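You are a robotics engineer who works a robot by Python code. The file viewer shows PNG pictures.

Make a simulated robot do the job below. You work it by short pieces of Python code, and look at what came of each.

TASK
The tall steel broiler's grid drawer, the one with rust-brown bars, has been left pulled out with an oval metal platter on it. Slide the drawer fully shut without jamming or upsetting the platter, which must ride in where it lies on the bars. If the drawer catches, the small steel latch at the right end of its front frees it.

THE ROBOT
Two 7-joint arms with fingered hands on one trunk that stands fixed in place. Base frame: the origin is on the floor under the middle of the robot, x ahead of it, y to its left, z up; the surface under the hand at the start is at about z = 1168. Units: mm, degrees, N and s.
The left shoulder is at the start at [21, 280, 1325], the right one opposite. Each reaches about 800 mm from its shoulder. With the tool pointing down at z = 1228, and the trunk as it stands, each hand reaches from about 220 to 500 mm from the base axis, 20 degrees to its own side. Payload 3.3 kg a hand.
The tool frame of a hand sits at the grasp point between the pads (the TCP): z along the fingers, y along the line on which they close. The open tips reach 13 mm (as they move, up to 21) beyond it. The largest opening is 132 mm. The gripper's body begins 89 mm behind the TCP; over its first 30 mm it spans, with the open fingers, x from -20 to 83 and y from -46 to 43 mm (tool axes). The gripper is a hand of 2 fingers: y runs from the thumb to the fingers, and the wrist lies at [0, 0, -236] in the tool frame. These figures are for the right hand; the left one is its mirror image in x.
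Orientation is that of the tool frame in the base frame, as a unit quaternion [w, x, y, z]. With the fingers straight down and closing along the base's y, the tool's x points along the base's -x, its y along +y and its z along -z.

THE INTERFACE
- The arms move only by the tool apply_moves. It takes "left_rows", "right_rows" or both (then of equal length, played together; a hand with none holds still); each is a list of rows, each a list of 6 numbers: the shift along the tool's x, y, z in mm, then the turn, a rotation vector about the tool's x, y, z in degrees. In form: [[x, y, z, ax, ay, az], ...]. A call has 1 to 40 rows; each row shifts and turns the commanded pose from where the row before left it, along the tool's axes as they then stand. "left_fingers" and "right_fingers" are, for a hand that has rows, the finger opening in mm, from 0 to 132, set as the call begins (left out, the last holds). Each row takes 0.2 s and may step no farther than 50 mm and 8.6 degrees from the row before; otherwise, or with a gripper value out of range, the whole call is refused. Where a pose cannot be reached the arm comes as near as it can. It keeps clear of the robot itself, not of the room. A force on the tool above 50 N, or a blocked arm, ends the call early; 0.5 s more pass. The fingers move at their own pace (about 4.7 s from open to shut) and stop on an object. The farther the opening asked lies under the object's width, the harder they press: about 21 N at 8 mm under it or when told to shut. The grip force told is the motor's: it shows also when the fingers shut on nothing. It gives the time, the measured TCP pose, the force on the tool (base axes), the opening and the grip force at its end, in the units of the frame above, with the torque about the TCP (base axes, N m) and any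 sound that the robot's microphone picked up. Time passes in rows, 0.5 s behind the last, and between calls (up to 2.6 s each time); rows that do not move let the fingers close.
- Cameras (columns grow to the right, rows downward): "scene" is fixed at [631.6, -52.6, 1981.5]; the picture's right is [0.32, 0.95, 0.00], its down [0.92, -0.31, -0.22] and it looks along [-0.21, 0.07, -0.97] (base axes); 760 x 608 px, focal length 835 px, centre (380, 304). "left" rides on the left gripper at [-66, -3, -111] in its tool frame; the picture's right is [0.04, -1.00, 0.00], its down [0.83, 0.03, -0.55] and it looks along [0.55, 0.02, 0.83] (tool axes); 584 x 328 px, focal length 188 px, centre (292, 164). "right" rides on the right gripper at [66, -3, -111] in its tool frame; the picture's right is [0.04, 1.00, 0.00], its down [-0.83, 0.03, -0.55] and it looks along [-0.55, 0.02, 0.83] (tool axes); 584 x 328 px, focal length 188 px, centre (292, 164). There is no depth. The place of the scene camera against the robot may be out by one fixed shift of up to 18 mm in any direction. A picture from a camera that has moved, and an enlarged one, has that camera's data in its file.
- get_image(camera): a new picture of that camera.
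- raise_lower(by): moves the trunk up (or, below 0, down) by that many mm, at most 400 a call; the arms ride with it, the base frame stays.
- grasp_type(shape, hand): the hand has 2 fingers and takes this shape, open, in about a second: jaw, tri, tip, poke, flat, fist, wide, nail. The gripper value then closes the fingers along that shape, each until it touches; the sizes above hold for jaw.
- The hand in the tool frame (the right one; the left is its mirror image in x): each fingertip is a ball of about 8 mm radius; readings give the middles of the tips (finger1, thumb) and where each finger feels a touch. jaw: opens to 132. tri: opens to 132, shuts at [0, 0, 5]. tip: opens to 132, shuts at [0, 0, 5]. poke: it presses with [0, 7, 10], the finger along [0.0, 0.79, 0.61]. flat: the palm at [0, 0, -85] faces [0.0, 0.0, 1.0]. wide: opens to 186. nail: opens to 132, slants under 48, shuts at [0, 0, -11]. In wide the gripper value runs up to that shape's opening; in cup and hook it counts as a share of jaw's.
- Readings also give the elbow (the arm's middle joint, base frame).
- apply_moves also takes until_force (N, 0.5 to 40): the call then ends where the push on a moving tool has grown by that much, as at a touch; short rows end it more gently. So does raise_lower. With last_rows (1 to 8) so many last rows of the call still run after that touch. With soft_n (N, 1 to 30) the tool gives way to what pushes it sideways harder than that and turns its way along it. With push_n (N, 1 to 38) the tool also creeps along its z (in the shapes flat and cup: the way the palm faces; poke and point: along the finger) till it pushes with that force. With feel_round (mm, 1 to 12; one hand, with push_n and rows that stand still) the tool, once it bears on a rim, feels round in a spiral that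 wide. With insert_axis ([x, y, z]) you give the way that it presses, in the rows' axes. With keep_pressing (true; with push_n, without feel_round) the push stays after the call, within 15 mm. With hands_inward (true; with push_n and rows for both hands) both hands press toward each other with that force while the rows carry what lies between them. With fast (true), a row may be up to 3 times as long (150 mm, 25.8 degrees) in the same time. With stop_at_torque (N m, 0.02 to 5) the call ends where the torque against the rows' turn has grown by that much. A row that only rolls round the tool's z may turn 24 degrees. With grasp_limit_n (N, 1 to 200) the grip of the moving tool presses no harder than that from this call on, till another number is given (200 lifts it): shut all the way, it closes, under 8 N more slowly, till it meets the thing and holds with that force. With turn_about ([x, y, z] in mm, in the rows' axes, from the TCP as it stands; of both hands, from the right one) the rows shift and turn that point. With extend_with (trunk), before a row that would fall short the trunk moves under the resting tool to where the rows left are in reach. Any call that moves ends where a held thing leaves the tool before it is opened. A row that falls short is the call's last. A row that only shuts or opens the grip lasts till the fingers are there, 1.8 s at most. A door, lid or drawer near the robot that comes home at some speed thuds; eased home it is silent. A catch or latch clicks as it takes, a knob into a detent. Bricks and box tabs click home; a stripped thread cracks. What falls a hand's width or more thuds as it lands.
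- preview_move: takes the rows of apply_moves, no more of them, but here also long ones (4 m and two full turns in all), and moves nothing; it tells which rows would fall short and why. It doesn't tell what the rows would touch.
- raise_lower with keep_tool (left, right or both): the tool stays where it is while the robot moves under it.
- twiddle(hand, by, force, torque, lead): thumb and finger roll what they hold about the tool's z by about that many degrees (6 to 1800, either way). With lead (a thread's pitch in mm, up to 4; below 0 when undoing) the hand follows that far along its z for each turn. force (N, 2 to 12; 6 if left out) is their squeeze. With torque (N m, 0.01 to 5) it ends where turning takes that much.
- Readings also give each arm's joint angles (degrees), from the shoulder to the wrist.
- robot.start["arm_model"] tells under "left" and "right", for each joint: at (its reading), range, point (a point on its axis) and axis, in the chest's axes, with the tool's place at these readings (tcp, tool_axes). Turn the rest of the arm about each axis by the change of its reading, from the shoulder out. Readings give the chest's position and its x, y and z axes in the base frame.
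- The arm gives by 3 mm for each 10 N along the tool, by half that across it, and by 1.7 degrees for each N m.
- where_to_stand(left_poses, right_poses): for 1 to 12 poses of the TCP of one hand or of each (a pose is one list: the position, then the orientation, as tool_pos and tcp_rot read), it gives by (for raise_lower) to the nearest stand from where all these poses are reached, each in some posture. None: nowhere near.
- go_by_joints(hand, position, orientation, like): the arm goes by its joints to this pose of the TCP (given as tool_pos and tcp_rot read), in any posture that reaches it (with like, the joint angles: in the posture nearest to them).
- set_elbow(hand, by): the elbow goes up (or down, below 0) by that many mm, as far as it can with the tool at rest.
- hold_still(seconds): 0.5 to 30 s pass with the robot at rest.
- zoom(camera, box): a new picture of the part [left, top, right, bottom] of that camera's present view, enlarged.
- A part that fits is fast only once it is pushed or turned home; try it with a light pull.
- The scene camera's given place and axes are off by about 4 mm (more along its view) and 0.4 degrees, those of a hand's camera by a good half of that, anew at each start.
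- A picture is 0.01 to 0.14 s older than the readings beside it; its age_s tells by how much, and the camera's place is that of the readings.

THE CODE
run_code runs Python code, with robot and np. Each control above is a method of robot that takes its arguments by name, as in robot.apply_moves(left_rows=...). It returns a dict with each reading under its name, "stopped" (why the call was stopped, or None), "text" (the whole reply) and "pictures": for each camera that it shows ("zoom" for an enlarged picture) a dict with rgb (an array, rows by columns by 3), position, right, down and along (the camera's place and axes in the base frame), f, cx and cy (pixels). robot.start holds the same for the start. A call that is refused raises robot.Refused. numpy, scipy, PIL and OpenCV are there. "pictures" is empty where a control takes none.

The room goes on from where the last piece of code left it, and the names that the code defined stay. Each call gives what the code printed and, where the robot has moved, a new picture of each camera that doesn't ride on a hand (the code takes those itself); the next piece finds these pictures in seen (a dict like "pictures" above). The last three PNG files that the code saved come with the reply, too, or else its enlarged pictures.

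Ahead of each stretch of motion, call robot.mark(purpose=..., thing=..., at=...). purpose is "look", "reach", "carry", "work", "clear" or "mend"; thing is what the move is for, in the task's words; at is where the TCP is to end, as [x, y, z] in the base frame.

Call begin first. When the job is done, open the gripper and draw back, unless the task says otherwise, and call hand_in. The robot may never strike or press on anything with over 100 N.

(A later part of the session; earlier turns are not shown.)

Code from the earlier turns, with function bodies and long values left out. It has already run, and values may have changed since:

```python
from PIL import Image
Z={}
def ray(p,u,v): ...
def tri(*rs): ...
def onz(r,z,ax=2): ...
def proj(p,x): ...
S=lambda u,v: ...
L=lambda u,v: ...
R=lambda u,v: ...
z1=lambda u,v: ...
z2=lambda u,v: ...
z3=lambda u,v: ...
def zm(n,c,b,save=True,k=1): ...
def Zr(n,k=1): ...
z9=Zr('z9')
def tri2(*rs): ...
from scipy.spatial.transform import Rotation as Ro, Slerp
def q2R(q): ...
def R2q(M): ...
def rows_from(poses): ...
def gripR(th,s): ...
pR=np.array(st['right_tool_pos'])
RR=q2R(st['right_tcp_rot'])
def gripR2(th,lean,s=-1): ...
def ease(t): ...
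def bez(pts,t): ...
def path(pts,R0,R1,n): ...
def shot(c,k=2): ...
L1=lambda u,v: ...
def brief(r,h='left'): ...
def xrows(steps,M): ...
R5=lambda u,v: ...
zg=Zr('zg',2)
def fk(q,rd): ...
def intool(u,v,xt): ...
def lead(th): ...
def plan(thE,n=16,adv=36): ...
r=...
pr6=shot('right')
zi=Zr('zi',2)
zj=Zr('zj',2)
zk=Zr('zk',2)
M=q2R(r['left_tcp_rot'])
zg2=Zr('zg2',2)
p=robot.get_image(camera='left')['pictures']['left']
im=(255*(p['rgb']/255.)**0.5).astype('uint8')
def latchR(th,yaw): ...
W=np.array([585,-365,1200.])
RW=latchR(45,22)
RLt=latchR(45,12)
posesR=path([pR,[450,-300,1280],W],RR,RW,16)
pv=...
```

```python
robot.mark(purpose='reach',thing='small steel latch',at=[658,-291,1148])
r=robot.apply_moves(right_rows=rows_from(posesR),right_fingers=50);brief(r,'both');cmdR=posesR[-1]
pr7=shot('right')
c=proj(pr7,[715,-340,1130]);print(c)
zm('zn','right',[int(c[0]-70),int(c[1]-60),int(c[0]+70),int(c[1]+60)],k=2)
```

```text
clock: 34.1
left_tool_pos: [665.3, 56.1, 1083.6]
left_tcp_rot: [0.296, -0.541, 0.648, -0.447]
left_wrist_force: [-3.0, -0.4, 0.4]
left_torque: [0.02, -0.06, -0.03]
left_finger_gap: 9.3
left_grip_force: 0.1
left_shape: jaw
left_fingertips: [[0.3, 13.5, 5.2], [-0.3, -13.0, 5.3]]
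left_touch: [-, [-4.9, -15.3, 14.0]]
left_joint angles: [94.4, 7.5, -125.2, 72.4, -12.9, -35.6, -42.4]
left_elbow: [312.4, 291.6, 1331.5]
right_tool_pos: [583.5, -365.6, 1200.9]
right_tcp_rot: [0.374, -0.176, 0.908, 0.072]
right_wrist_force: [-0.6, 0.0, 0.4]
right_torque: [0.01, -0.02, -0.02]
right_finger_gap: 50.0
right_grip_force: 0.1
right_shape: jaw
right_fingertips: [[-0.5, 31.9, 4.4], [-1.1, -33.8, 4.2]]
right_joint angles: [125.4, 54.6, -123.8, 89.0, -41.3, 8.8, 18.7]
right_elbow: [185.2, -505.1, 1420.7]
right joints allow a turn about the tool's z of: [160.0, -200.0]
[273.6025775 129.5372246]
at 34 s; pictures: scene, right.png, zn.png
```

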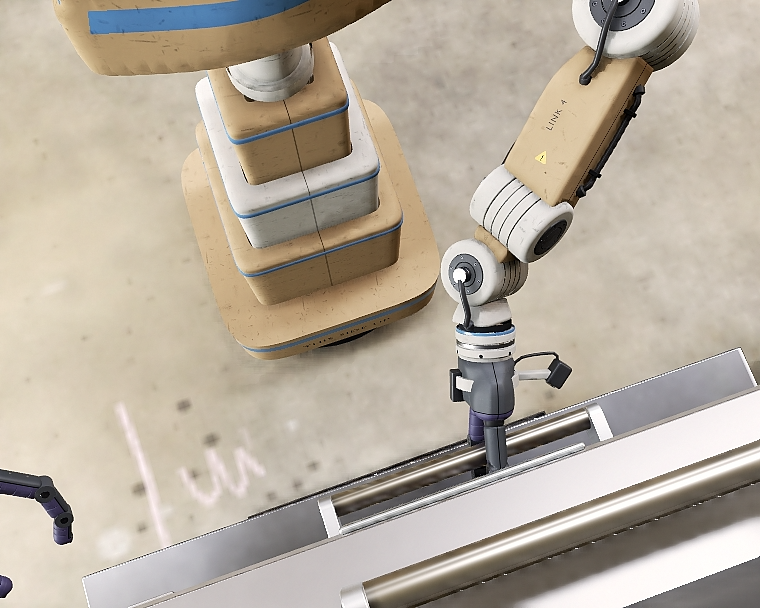

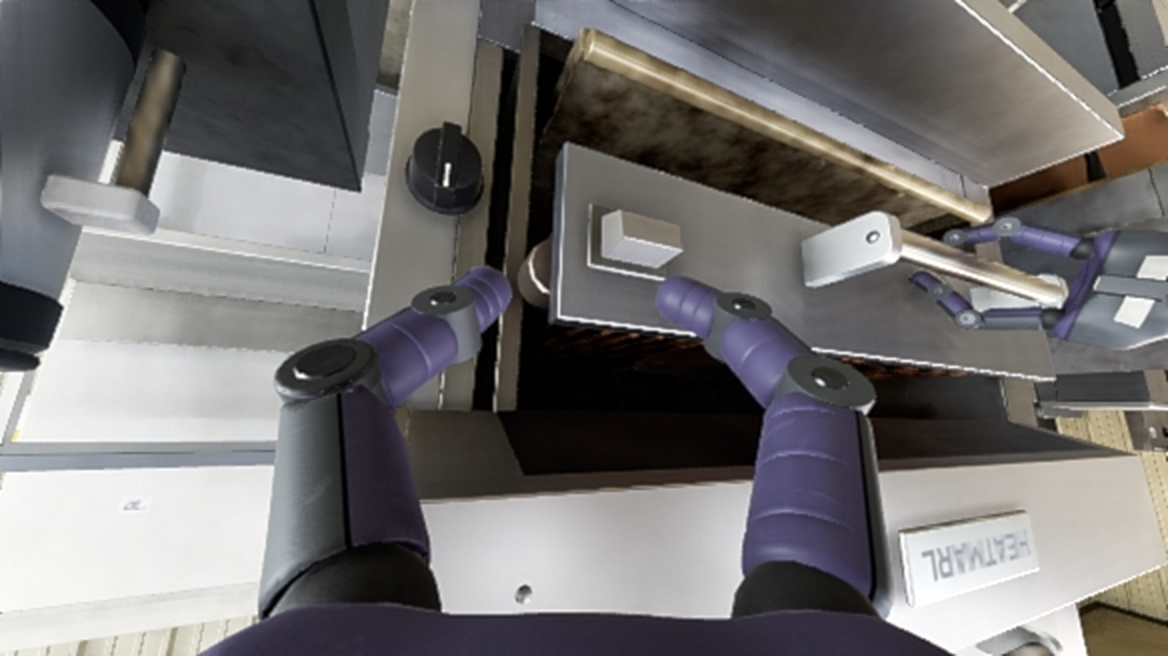

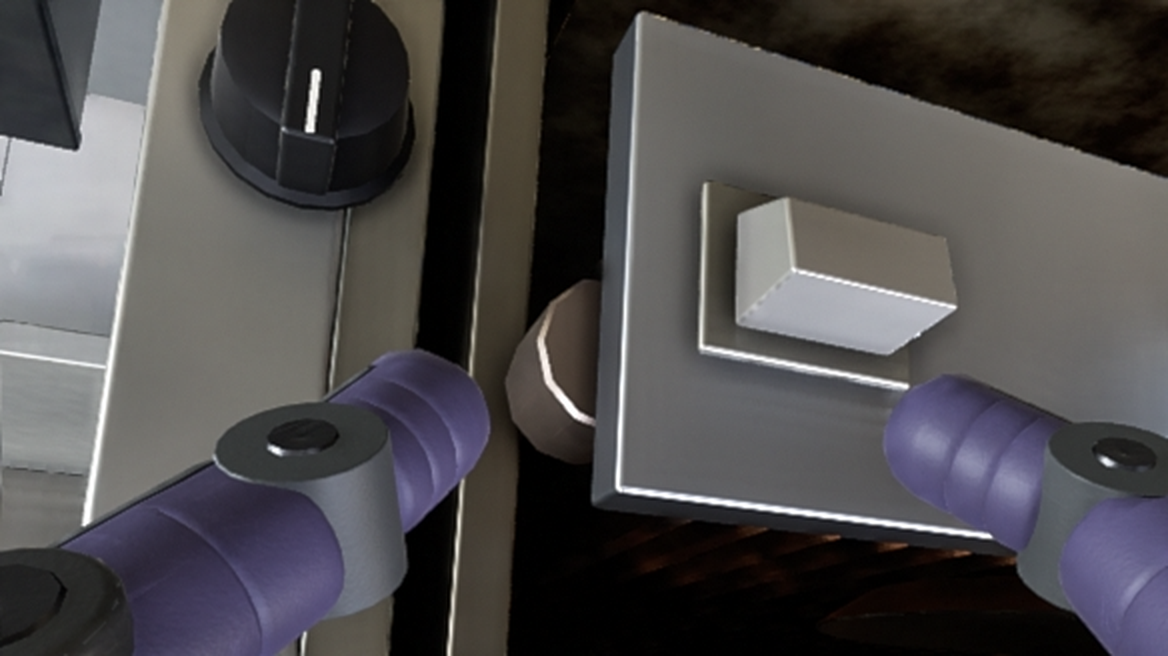

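```python
zm('zo','right',[225,0,325,60],k=2);p=zm('zp','right',[245,112,305,165],k=2)
im=(255*(p['rgb']/255.)**0.55).astype('uint8');Image.fromarray(im).resize((1168,656),Image.LANCZOS).save('zp.png')
zm('zq','right',[460,80,560,225],k=2)
```

```text
at 34 s; pictures: zo.png, zp.png, zq.png
```

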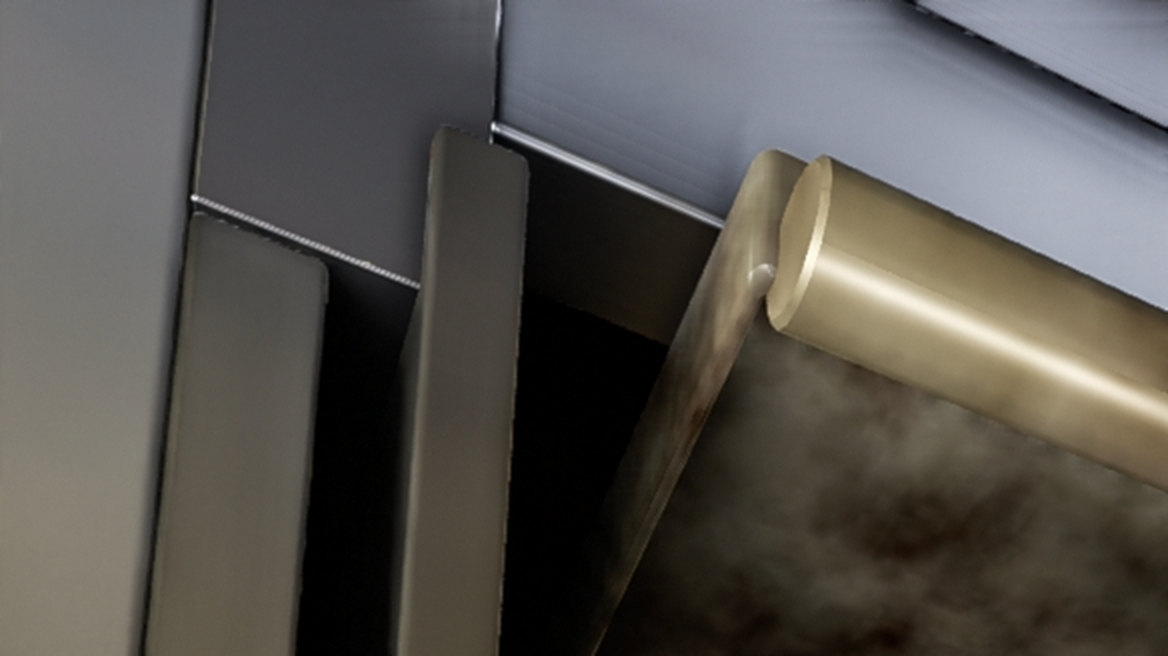

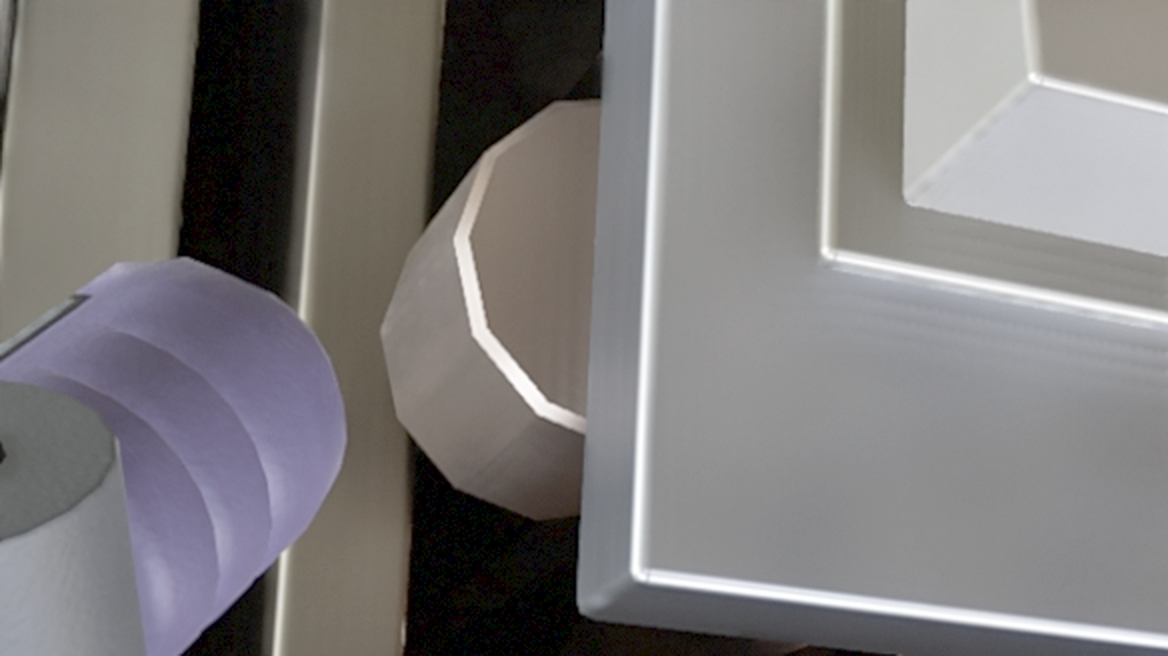

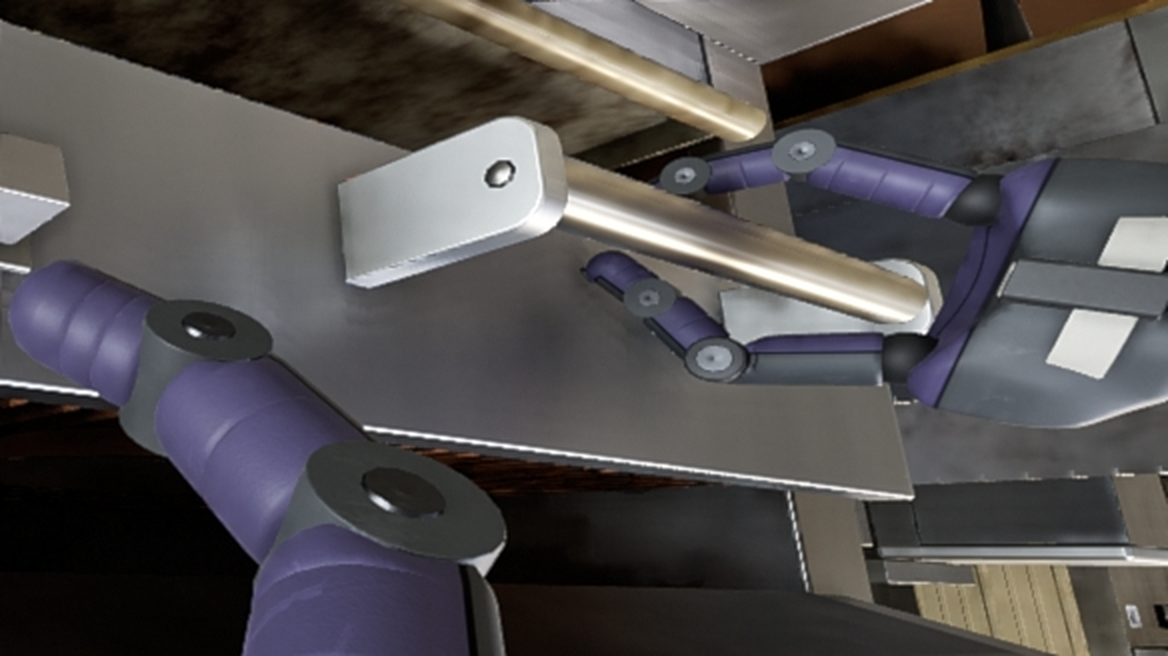

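```python
zo=Zr('zo',2);zp=Zr('zp',2);zn=Zr('zn',2)
print('post foot outer',tri(zo(440,126),zi(536,133)),'inner',tri(zo(527,160),zi(565,135)))
print('small panel corner',tri(zo(194,198),zi(437,178)))
def sh(ry,dx): return (ry[0]+[dx,0,0],ry[1])
print('panel TR',tri(zp(638,576),zk(861,545)),tri(zp(638,576),sh(z1(70,258),301)))
print('panel BR',tri(zn(640,12),zi(439,282)))
print('cyl front outer',tri(zp(455,238),sh(z1(87,364),301)),tri(zp(472,333),sh(z1(87,364),301)))
print('cyl back outer',tri(zp(381,332),sh(z1(117,485),301)),tri(zp(396,417),sh(z1(117,485),301)))
for x in [738,742,746]: print('post inner edge at cyl',onz(zp(412,440),x,0),'outer',onz(zp(305,300),x,0))
print('latch',tri(zn(795,269),zi(409,395)),tri(zn(956,308),zi(558,401)),tri(zn(738,322),zi(425,464)),tri(zn(789,197),zi(437,355)))
```

```text
post foot outer (array([ 750.3, -363.2,  895.1]), [0.8, 0.8]) inner (array([ 749. , -348.7,  896.7]), [1.3, 1.3])
small panel corner (array([ 753.5, -400.2,  925.2]), [1.3, 1.3])
panel TR (array([ 685.8, -339.4, 1179.1]), [0.2, 0.2]) (array([ 686.6, -340.2, 1179. ]), [1.0, 1.0])
panel BR (array([ 687.5, -339.3, 1054.7]), [1.2, 1.2])
cyl front outer (array([ 704.1, -356.7, 1139.7]), [0.9, 0.9]) (array([ 706.7, -353.4, 1149.1]), [0.8, 0.8])
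cyl back outer (array([ 738.2, -356.6, 1139.8]), [0.9, 0.9]) (array([ 740.5, -353.3, 1149.5]), [0.7, 0.7])
post inner edge at cyl [ 738.  -351.  1152.6] outer [ 738.  -365.2 1137.1]
post inner edge at cyl [ 742.  -350.1 1151.4] outer [ 742.  -364.5 1135.7]
post inner edge at cyl [ 746.  -349.1 1150.2] outer [ 746.  -363.7 1134.3]
latch (array([ 653.6, -312.7, 1133.7]), [1.2, 1.2]) (array([ 654.5, -268.6, 1133.6]), [1.2, 1.2]) (array([ 682.1, -312.7, 1135.9]), [1.6, 1.6]) (array([ 657.6, -312.2, 1114.5]), [1.3, 1.3])
at 34 s; pictures: none, as the robot has not moved
```

```python
import cv2
for n,b in [('zr',[262,165,342,210]),('zs',[300,168,385,215])]:
    acc=[]
    for i in range(3):
        p=zm(n,'right',b,save=False);acc.append(p['rgb'].astype(float))
    a=np.mean(acc,0);a=cv2.GaussianBlur(a,(0,0),1.0)
    im=(255*np.clip(a/70,0,1)**0.6).astype('uint8');Image.fromarray(im).resize((1168,656),Image.LANCZOS).save(n+'.png')
```

```text
at 34 s; pictures: zr.png, zs.png
```

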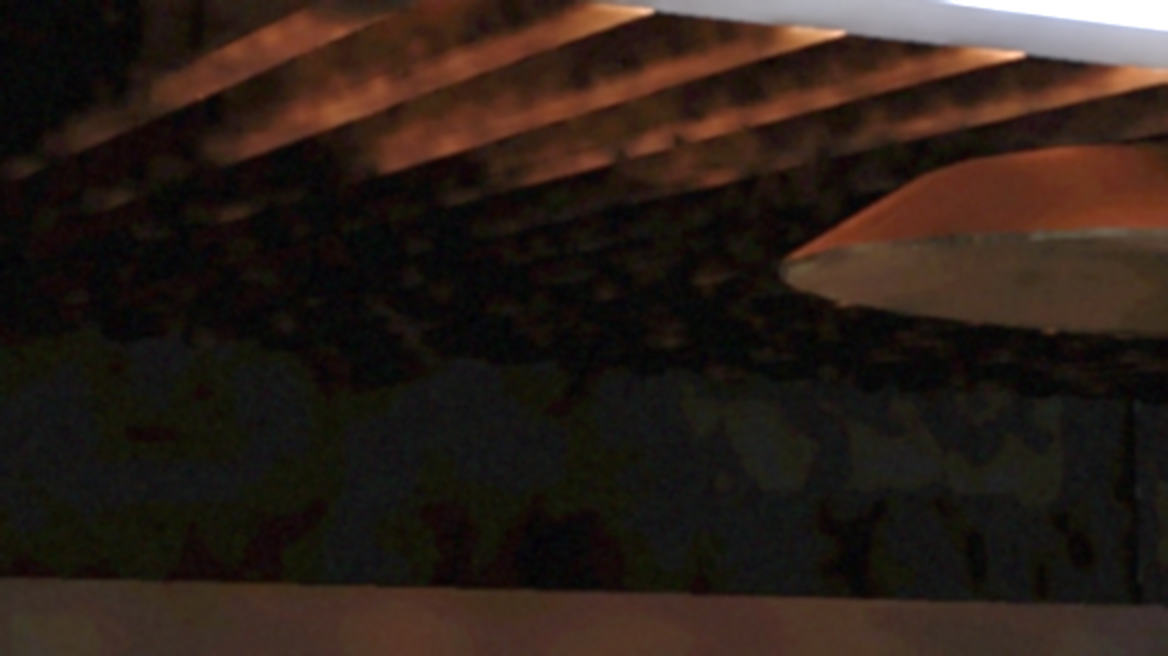

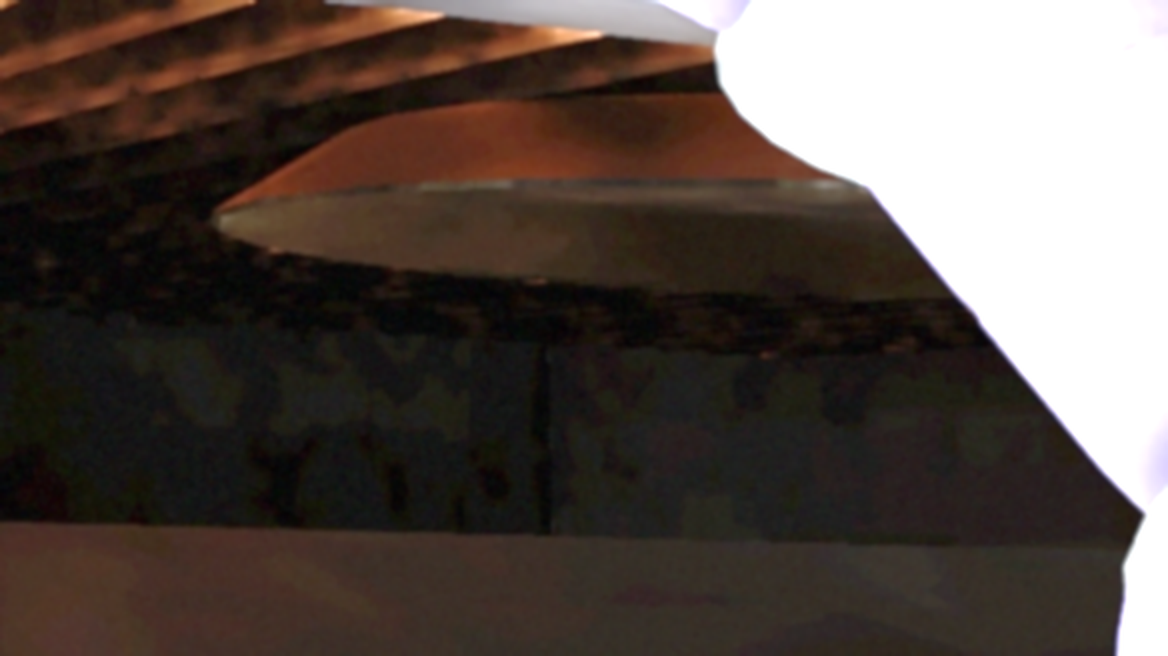

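```python
zs=Zr('zs',2);zr=Zr('zr',2)
for y in [395,410,425]: print('back corner',onz(zs(545,420),y,1))
for u in [740,770,810]: print('grid far left',onz(zs(u,355),358,1))
print('far edge',onz(zs(300,328),1165),onz(zs(500,342),1165))
print('last bar',onz(S(1372,340),1160))
print('platter right tip now',tri(zs(217,220),sh(z9(383,348),301.5)))
# expected outline of platter if it rode along
pts=[onz(S(*uv),1184)+[301.5,0,0] for uv in [(424,890),(440,936),(472,972),(520,993),(590,1008),(430,825),(470,745),(560,668)]]
print([ (proj(Z['zs'],q)*2).round(0) for q in pts])
```

```text
back corner [1523.9  395.  1191.5]
back corner [1543.4  410.  1190.8]
back corner [1562.9  425.  1190. ]
grid far left [1342.8  358.  1167.7]
grid far left [1324.8  358.  1168.3]
grid far left [1301.6  358.  1169.1]
far edge [1375.2  160.  1165. ] [1386.6  267.  1165. ]
last bar [ 419.6  357.7 1160. ]
platter right tip now (array([ 863.6, -184. , 1185.7]), [2.0, 2.0])
[array([263., 197.]), array([199., 209.]), array([188., 222.]), array([229., 236.]), array([309., 251.]), array([420., 186.]), array([697., 181.]), array([1069.,  193.])]
at 34 s; pictures: none, as the robot has not moved
```

```python
RLt=latchR(45,4)
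con=np.array([645.5,-291,1144.0]);pre=con-RLt[:,2]*10
posesR=path([cmdR[0],[610,-300,1180],pre],RW,RLt,10)
print(robot.preview_move(right_rows=rows_from(posesR)+[[0,0,25,0,0,0]])['text'])
robot.mark(purpose='reach',thing='small steel latch',at=[float(v) for v in con])
r=robot.apply_moves(right_rows=rows_from(posesR),right_fingers=0);brief(r,'right');cmdR=posesR[-1]
zm('zt0','right',[232,95,352,195],k=2);zm('zu0','left',[300,255,365,300],k=2,save=False)
robot.mark(purpose='work',thing='small steel latch',at=[float(v) for v in con+RLt[:,2]*8])
r=robot.apply_moves(right_rows=[[0,0,2,0,0,0]]*12,until_force=9);brief(r,'both')
zm('zt1','right',[232,95,352,195],k=2);zm('zu1','left',[300,255,365,300],k=2,save=False)
Image.fromarray(np.hstack([Z['zu0']['rgb'],Z['zu1']['rgb']])).save('zu.png')
```

```text
every row is in reach
right fingertips at the last pose, as now bent (base frame): [[655.0, -258.0, 1131.0], [660.0, -324.0, 1131.0]]
clock: 36.6
right_tool_pos: [635.7, -289.5, 1152.9]
right_tcp_rot: [0.379, -0.032, 0.925, 0.015]
right_wrist_force: [0.0, 0.7, 0.4]
right_torque: [-0.03, 0.03, 0.02]
right_finger_gap: 0.0
right_grip_force: 2.8
right_shape: jaw
right_fingertips: [[0.2, 6.4, 6.6], [0.0, -7.1, 5.2]]
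right_joint angles: [114.3, 34.0, -120.9, 83.6, -43.6, -10.9, 46.2]
right_elbow: [260.9, -422.9, 1417.4]
right joints allow a turn about the tool's z of: [360.0, -230.0]
clock: 39.8
left_tool_pos: [665.3, 56.5, 1083.5]
left_tcp_rot: [0.296, -0.54, 0.648, -0.448]
left_wrist_force: [-1.6, 0.6, -0.4]
left_torque: [-0.01, -0.02, -0.04]
left_finger_gap: 9.9
left_grip_force: 0.1
left_shape: jaw
left_fingertips: [[0.3, 13.5, 5.2], [-0.3, -13.0, 5.3]]
left_touch: [-, [-5.2, -15.3, 14.4]]
left_joint angles: [94.4, 7.4, -125.2, 72.1, -13.0, -35.5, -42.4]
left_elbow: [315.8, 293.8, 1330.8]
right_tool_pos: [650.2, -289.8, 1140.8]
right_tcp_rot: [0.381, -0.032, 0.924, 0.015]
right_wrist_force: [-2.5, -0.2, 5.1]
right_torque: [-0.02, 0.02, -0.01]
right_finger_gap: 0.0
right_grip_force: 20.9
right_shape: jaw
right_fingertips: [[-0.2, 4.8, 5.1], [-0.1, -4.7, 4.9]]
right_joint angles: [111.2, 32.0, -120.9, 78.3, -41.2, -9.9, 43.9]
right_elbow: [266.9, -414.8, 1405.1]
right joints allow a turn about the tool's z of: [350.0, -230.0]
stopped in row 12 (right hand): the force on the tool changed by as much as was asked; the commanded pose now lies on the row's line, as far along as the tool got
at 40 s; pictures: scene, zt0.png, zt1.png, zu.png
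```

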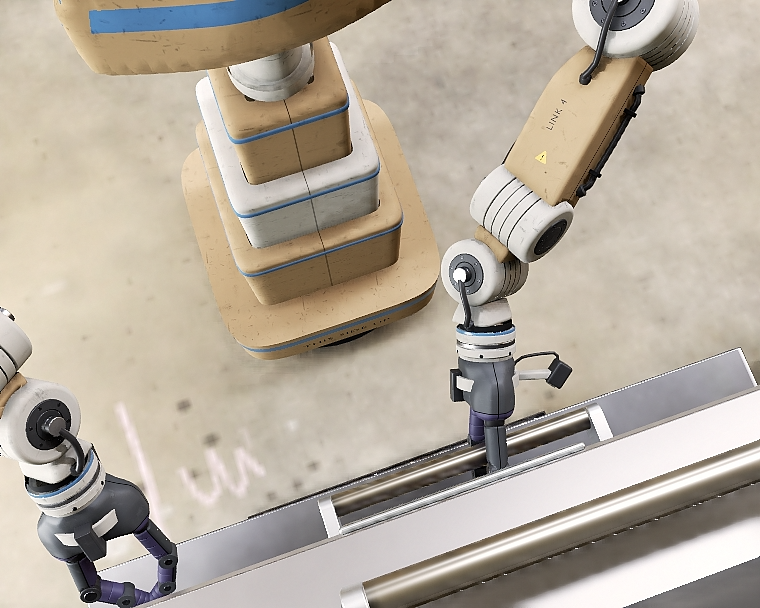

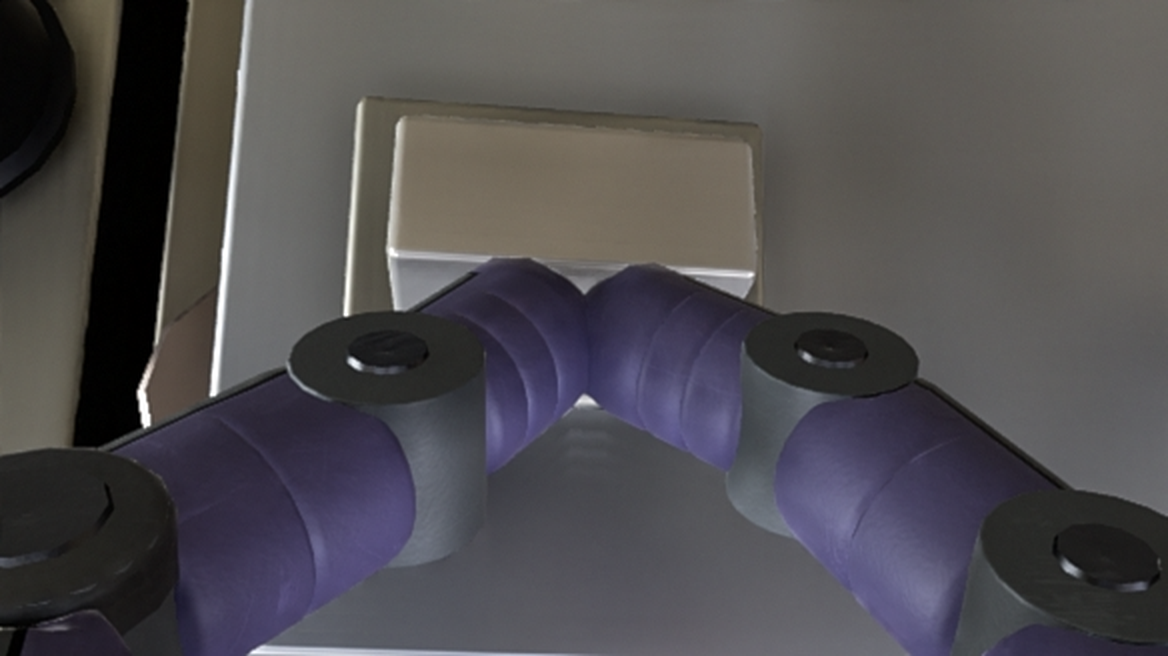

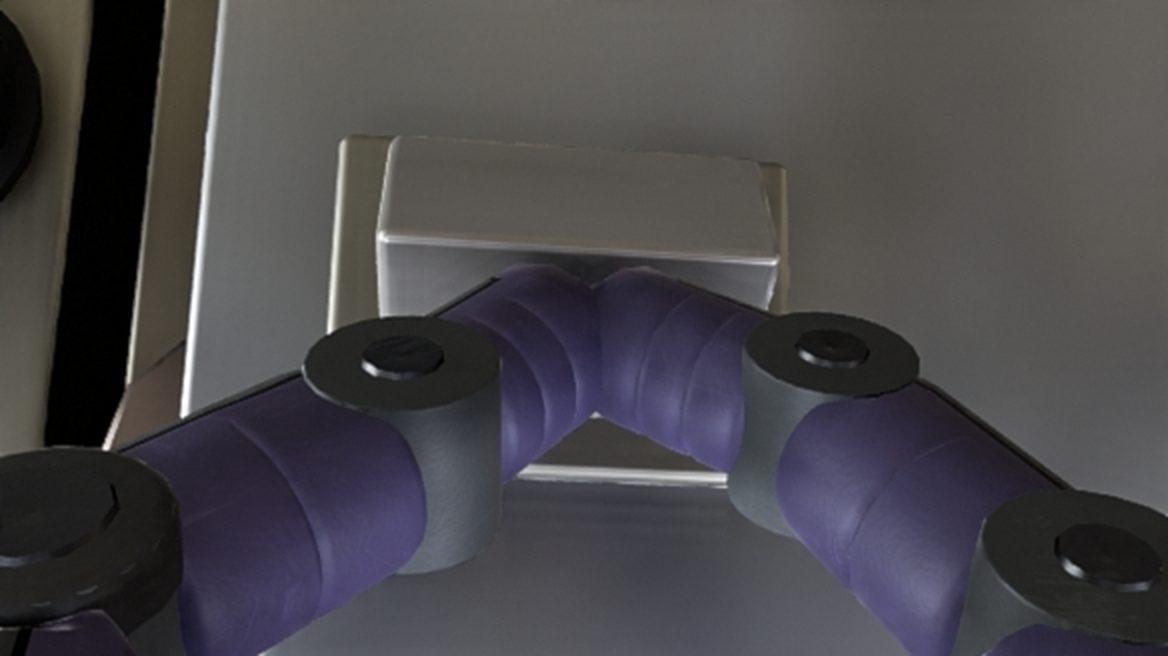

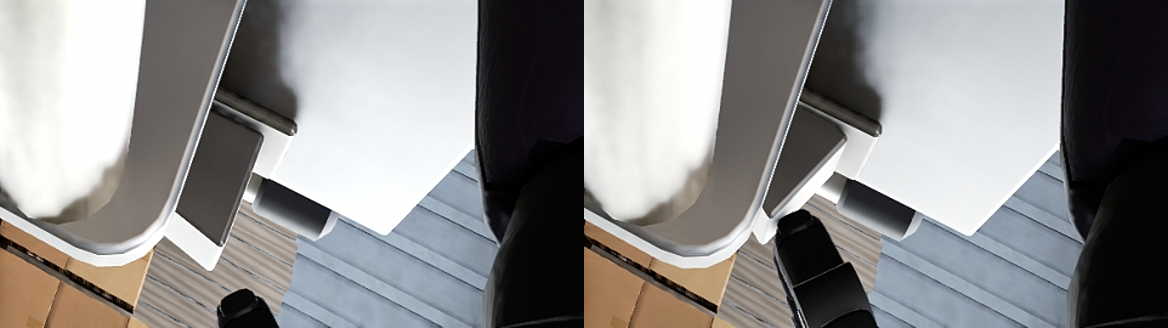

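```python
ML=q2R(r['left_tcp_rot'])
steps=[1.5]*2+[2]*10
rr_=xrows(steps,RLt)
for i in range(2): rr_[i][:3]=[float(v) for v in RLt.T@np.array([steps[i],0,-0.5])]
robot.mark(purpose='work',thing='grid drawer',at=[688,57,1083])
r=robot.apply_moves(left_rows=xrows(steps,ML),right_rows=rr_,until_force=18);brief(r,'both')
zm('zt2','right',[232,95,352,195],k=2);zm('zu2','left',[300,255,365,300],k=2)
```

```text
clock: 42.2
left_tool_pos: [668.3, 56.1, 1084.4]
left_tcp_rot: [0.296, -0.54, 0.648, -0.448]
left_wrist_force: [-16.2, 2.2, 1.0]
left_torque: [-0.03, -0.12, 0.08]
left_finger_gap: 8.5
left_grip_force: 0.0
left_shape: jaw
left_fingertips: [[0.3, 13.5, 5.2], [0.4, -11.0, 3.2]]
left_touch: [-, [-5.3, -11.8, 13.5]]
left_joint angles: [93.7, 6.6, -124.9, 69.3, -12.9, -33.7, -43.0]
left_elbow: [312.7, 289.7, 1327.8]
right_tool_pos: [661.1, -288.8, 1145.5]
right_tcp_rot: [0.381, -0.031, 0.924, 0.014]
right_wrist_force: [-4.7, -0.2, 8.0]
right_torque: [0.03, 0.0, 0.0]
right_finger_gap: 0.0
right_grip_force: 21.2
right_shape: jaw
right_fingertips: [[-0.2, 4.8, 5.1], [-0.1, -4.7, 4.9]]
right_joint angles: [110.2, 29.5, -120.6, 72.4, -41.0, -6.9, 42.1]
right_elbow: [276.3, -401.7, 1404.2]
left joints allow a turn about the tool's z of: [150.0, -260.0]
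right joints allow a turn about the tool's z of: [350.0, -230.0]
stopped in row 10 (left hand): the force on the tool changed by as much as was asked; the commanded pose now lies on the row's line, as far along as the tool got
at 42 s; pictures: scene, zt2.png, zu2.png
```

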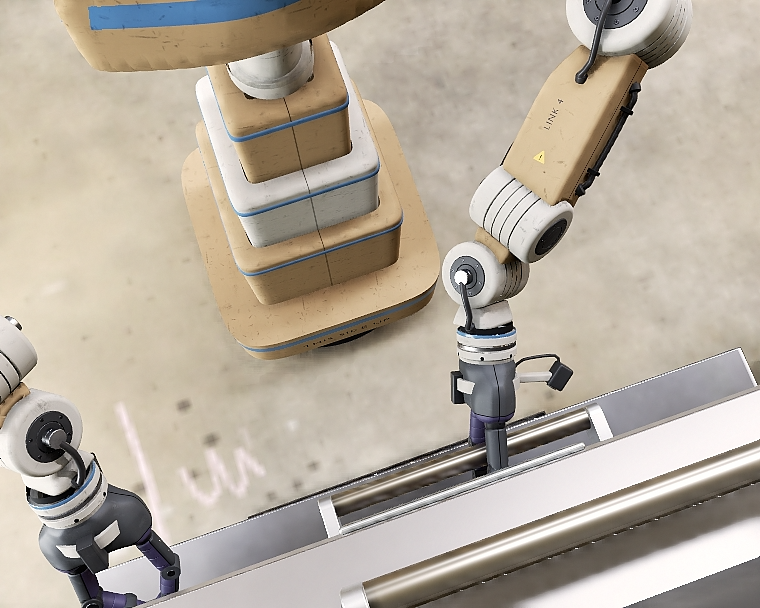

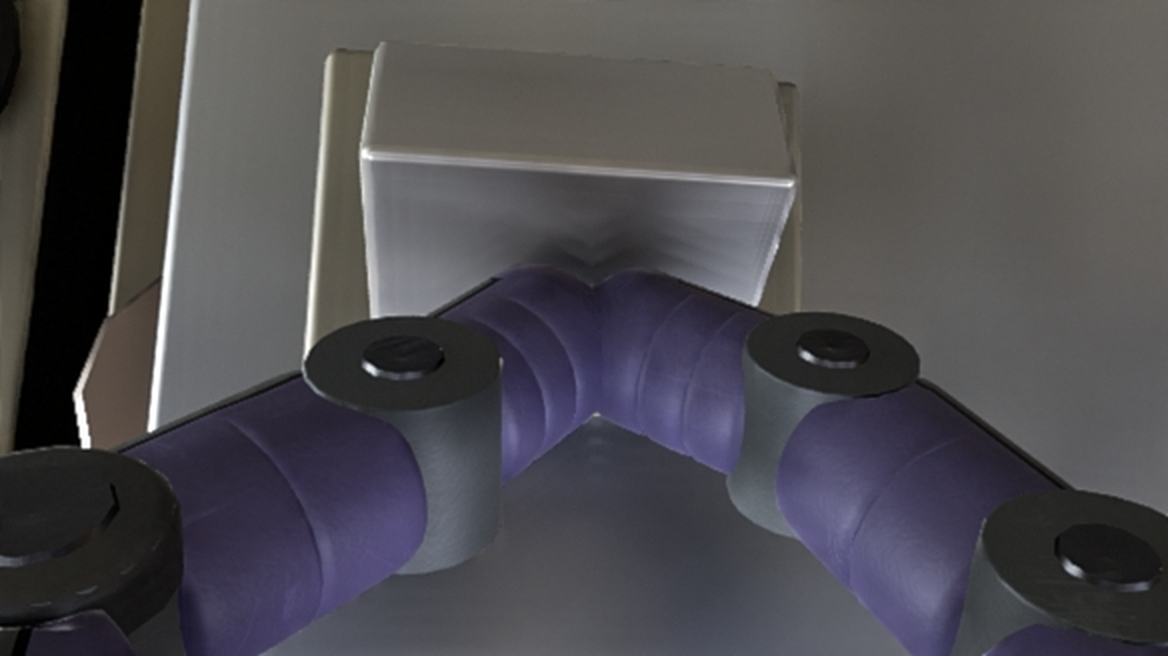

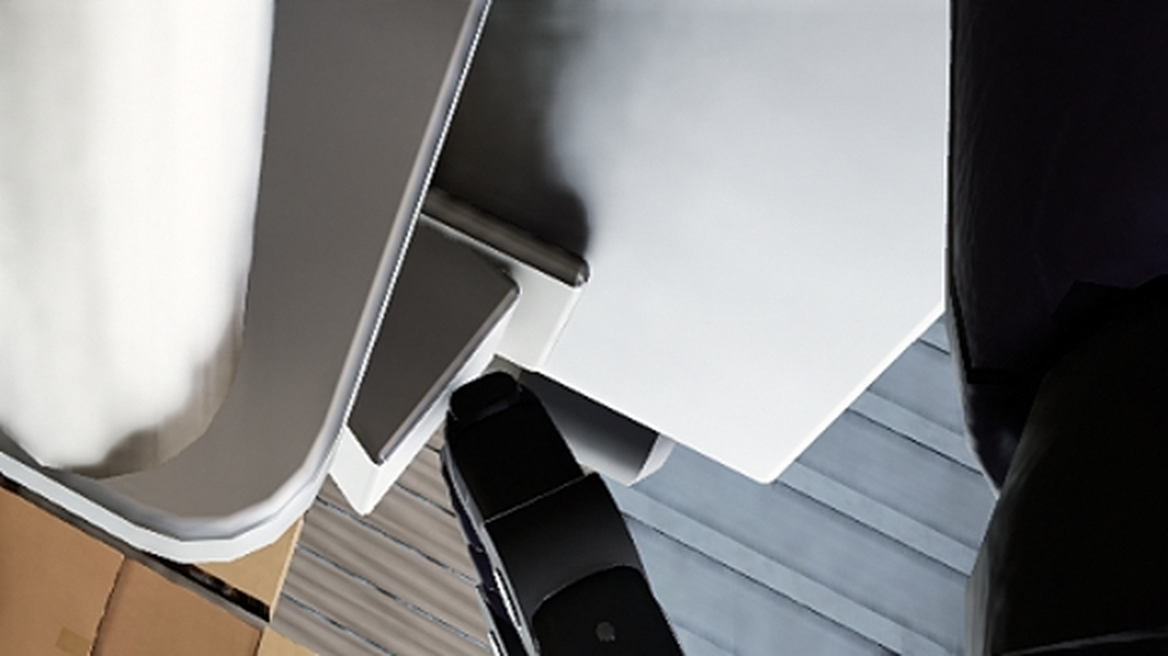

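```python
zm('h0','scene',[290,465,410,561],save=False)
p0=np.array(r['right_tool_pos']);endR=np.array([535,-290,1225.])
pr_=path([p0,p0+[-22,0,35],endR],RLt,RLt,12)
lrows=xrows([0]*8+[-1,-2,-3,-3],ML)
pl0=np.array(r['left_tool_pos'])+[-9,0,0];endL=pl0-ML[:,2]*140
print(robot.preview_move(left_rows=lrows+[[0,0,-140,0,0,0]],right_rows=rows_from(pr_)+[[0]*6])['text'])
robot.mark(purpose='clear',thing='small steel latch',at=[float(v) for v in endR])
r=robot.apply_moves(right_rows=rows_from(pr_),left_rows=lrows,right_fingers=80);brief(r,'both')
robot.mark(purpose='clear',thing='grid drawer',at=[float(v) for v in endL])
st_=[3,4,5,6,8,10,13,16,18,18,16,12,8,3]
r=robot.apply_moves(left_rows=[[0,0,-s,0,0,0] for s in st_],left_fingers=80);brief(r,'both')
pl8=shot('left');pr8=shot('right');zm('h1','scene',[290,465,410,561],save=False)
Image.fromarray(np.hstack([Z['h0']['rgb'],Z['h1']['rgb']])).save('h.png')
```

```text
every row is in reach
left fingertips at the last pose, as now bent (base frame): [[542.0, 93.0, 1129.0], [552.0, 93.0, 1151.0]]
right fingertips at the last pose, as now bent (base frame): [[541.0, -286.0, 1217.0], [541.0, -296.0, 1218.0]]
clock: 45.1
left_tool_pos: [662.1, 56.1, 1080.5]
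left_tcp_rot: [0.295, -0.54, 0.649, -0.447]
left_wrist_force: [-7.3, 0.3, -2.0]
left_torque: [-0.02, -0.04, -0.03]
left_finger_gap: 9.4
left_grip_force: 0.0
left_shape: jaw
left_fingertips: [[0.3, 13.5, 5.2], [-0.2, -17.6, 6.1]]
left_touch: [-, [-4.7, -20.4, 16.4]]
left_joint angles: [94.1, 7.7, -124.9, 72.9, -13.0, -36.2, -42.7]
left_elbow: [311.5, 297.0, 1331.6]
right_tool_pos: [537.3, -290.8, 1219.8]
right_tcp_rot: [0.38, -0.031, 0.924, 0.015]
right_wrist_force: [-0.1, -0.4, 0.5]
right_torque: [-0.06, 0.0, 0.01]
right_finger_gap: 81.1
right_grip_force: 0.0
right_shape: jaw
right_fingertips: [[-0.5, 47.8, 5.1], [-0.2, -48.7, 4.7]]
right_joint angles: [129.1, 44.9, -115.6, 110.9, -60.4, -13.0, 60.1]
right_elbow: [203.4, -468.8, 1455.1]
left joints allow a turn about the tool's z of: [150.0, -260.0]
right joints allow a turn about the tool's z of: [110.0, -240.0]
clock: 48.8
left_tool_pos: [543.9, 94.5, 1143.2]
left_tcp_rot: [0.296, -0.541, 0.647, -0.448]
left_wrist_force: [0.2, -0.2, -0.4]
left_torque: [0.0, 0.01, 0.03]
left_finger_gap: 80.9
left_grip_force: 0.1
left_shape: jaw
left_fingertips: [[0.0, 47.7, 5.2], [0.1, -48.8, 5.3]]
left_joint angles: [105.3, 23.1, -116.6, 114.6, -36.4, -56.3, -26.1]
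left_elbow: [293.7, 372.3, 1385.4]
right_tool_pos: [536.9, -290.6, 1219.7]
right_tcp_rot: [0.38, -0.032, 0.924, 0.014]
right_wrist_force: [0.8, 0.1, 0.1]
right_torque: [0.01, 0.04, 0.01]
right_finger_gap: 81.1
right_grip_force: 0.1
right_shape: jaw
right_fingertips: [[-0.5, 47.8, 5.1], [-0.2, -48.7, 4.7]]
right_joint angles: [129.3, 45.0, -115.5, 111.1, -60.7, -12.9, 60.3]
right_elbow: [203.4, -468.8, 1455.1]
left joints allow a turn about the tool's z of: [170.0, -360.0]
at 49 s; pictures: scene, left.png, right.png, h.png
```

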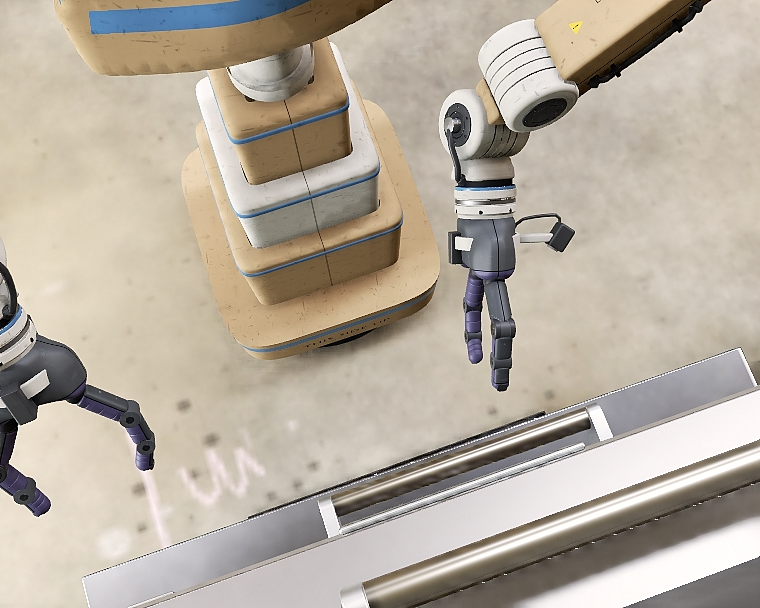

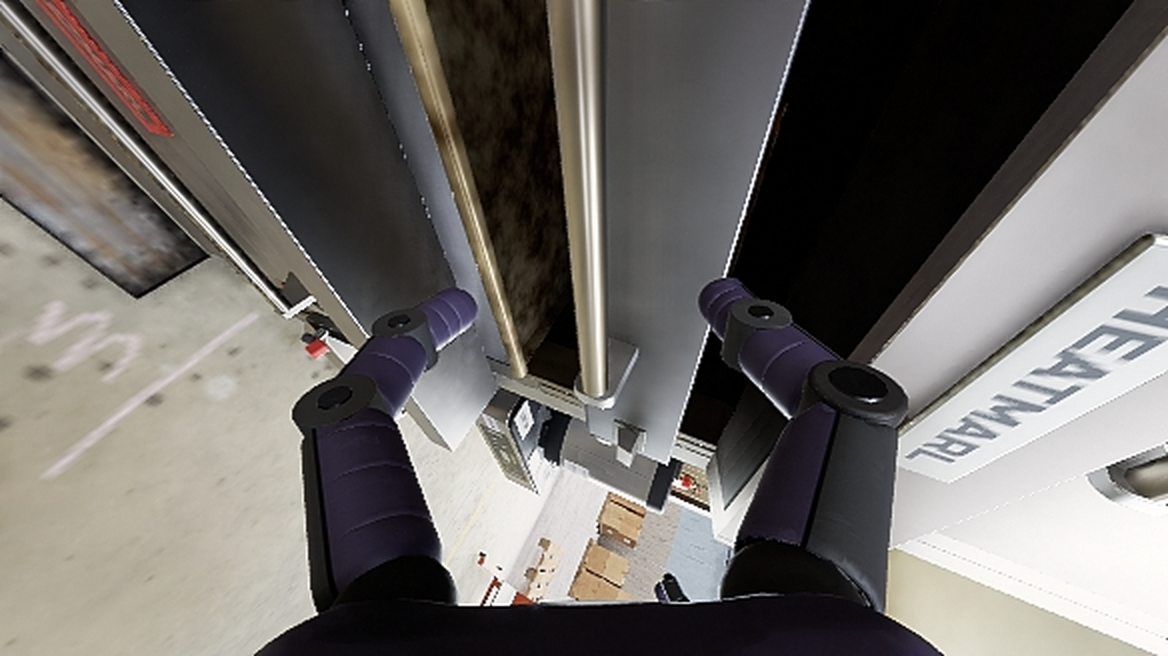

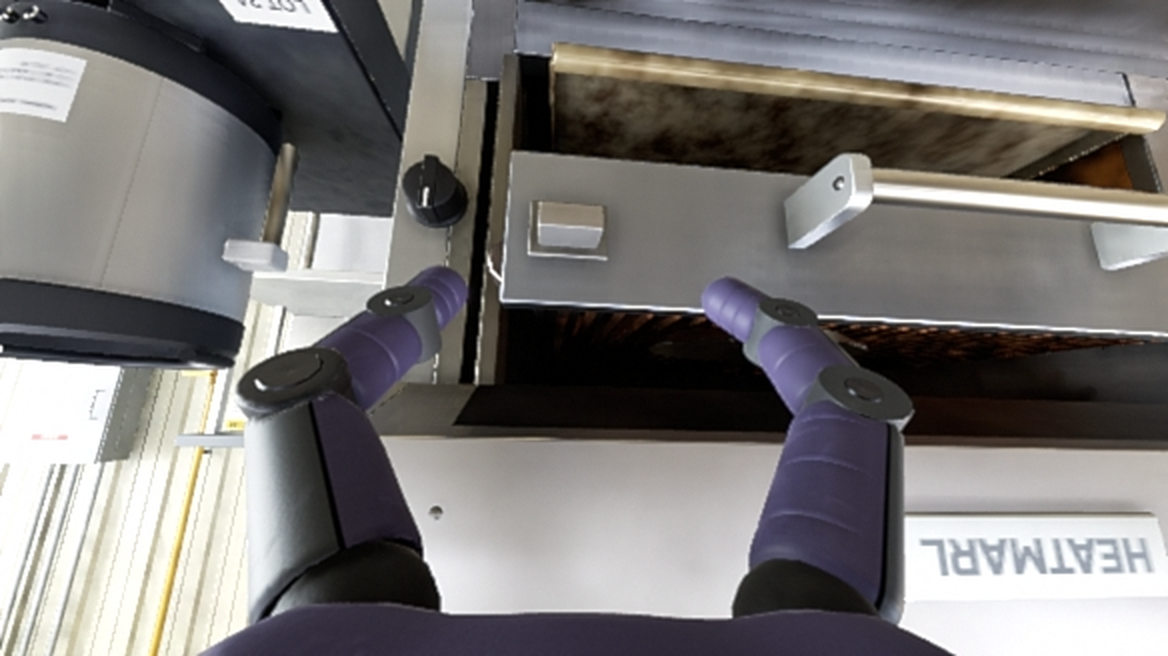

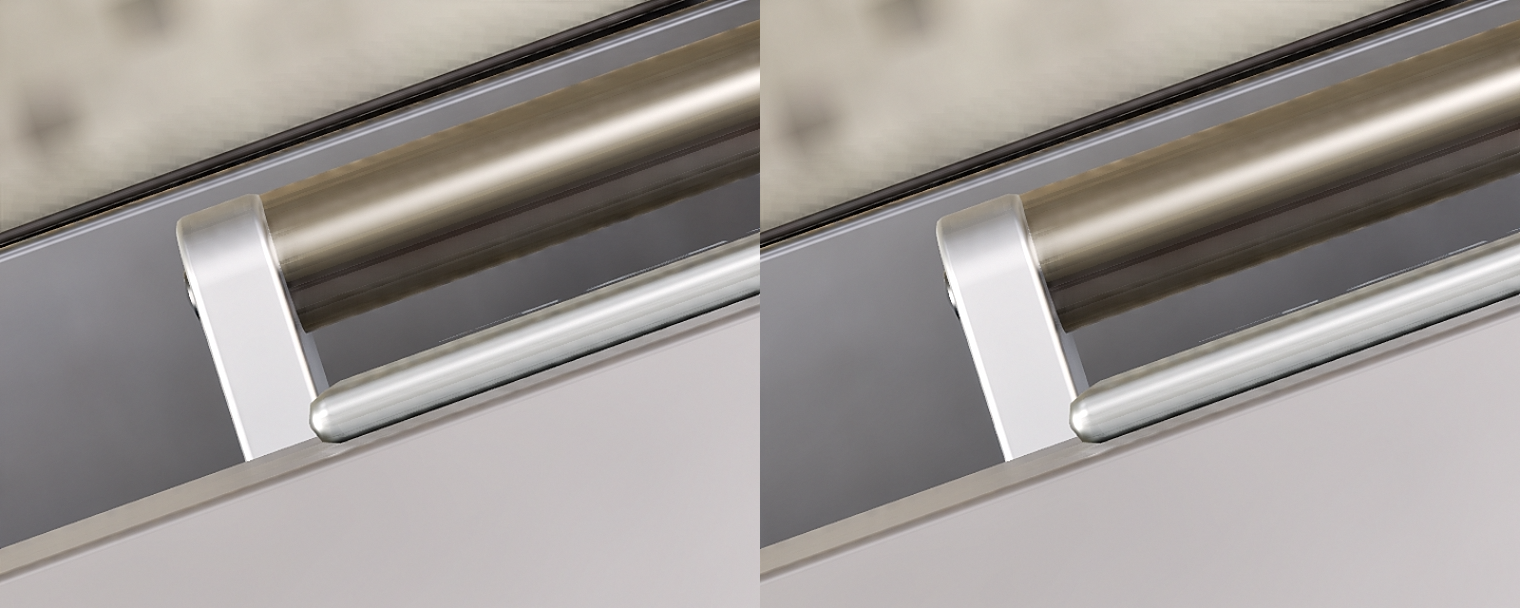

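```python
p=zm('zv','right',[305,145,450,200],save=False)
im=(255*np.clip(p['rgb']/110.,0,1)**0.6).astype('uint8');im=cv2.resize(im,(1168,656),interpolation=cv2.INTER_CUBIC)
for uv in [(424,890),(440,936),(472,972),(590,1008),(430,825),(470,745),(560,668),(700,625),(825,634),(910,688),(943,775),(925,845)]:
    q=proj(p,onz(S(*uv),1184)+[301.5,0,0])*2;cv2.circle(im,(int(q[0]),int(q[1])),3,(0,255,0),-1)
Image.fromarray(im).save('zv.png')
```

```text
at 49 s; pictures: zv.png
```

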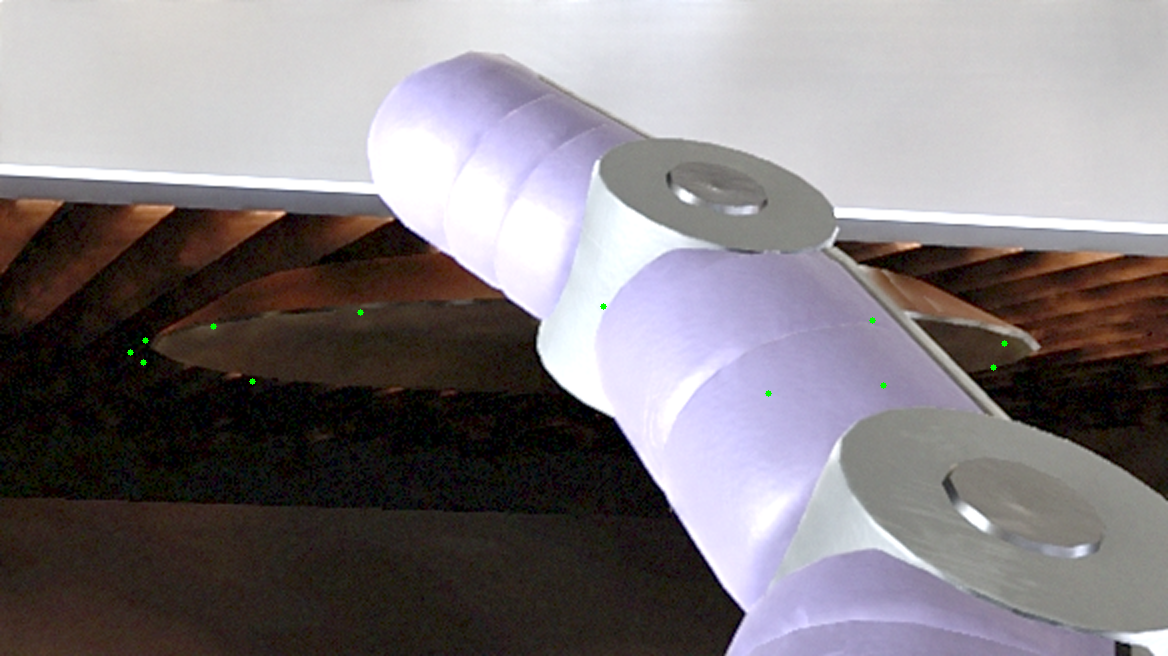

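Request:
hand_in()

```text
Handed in.
```

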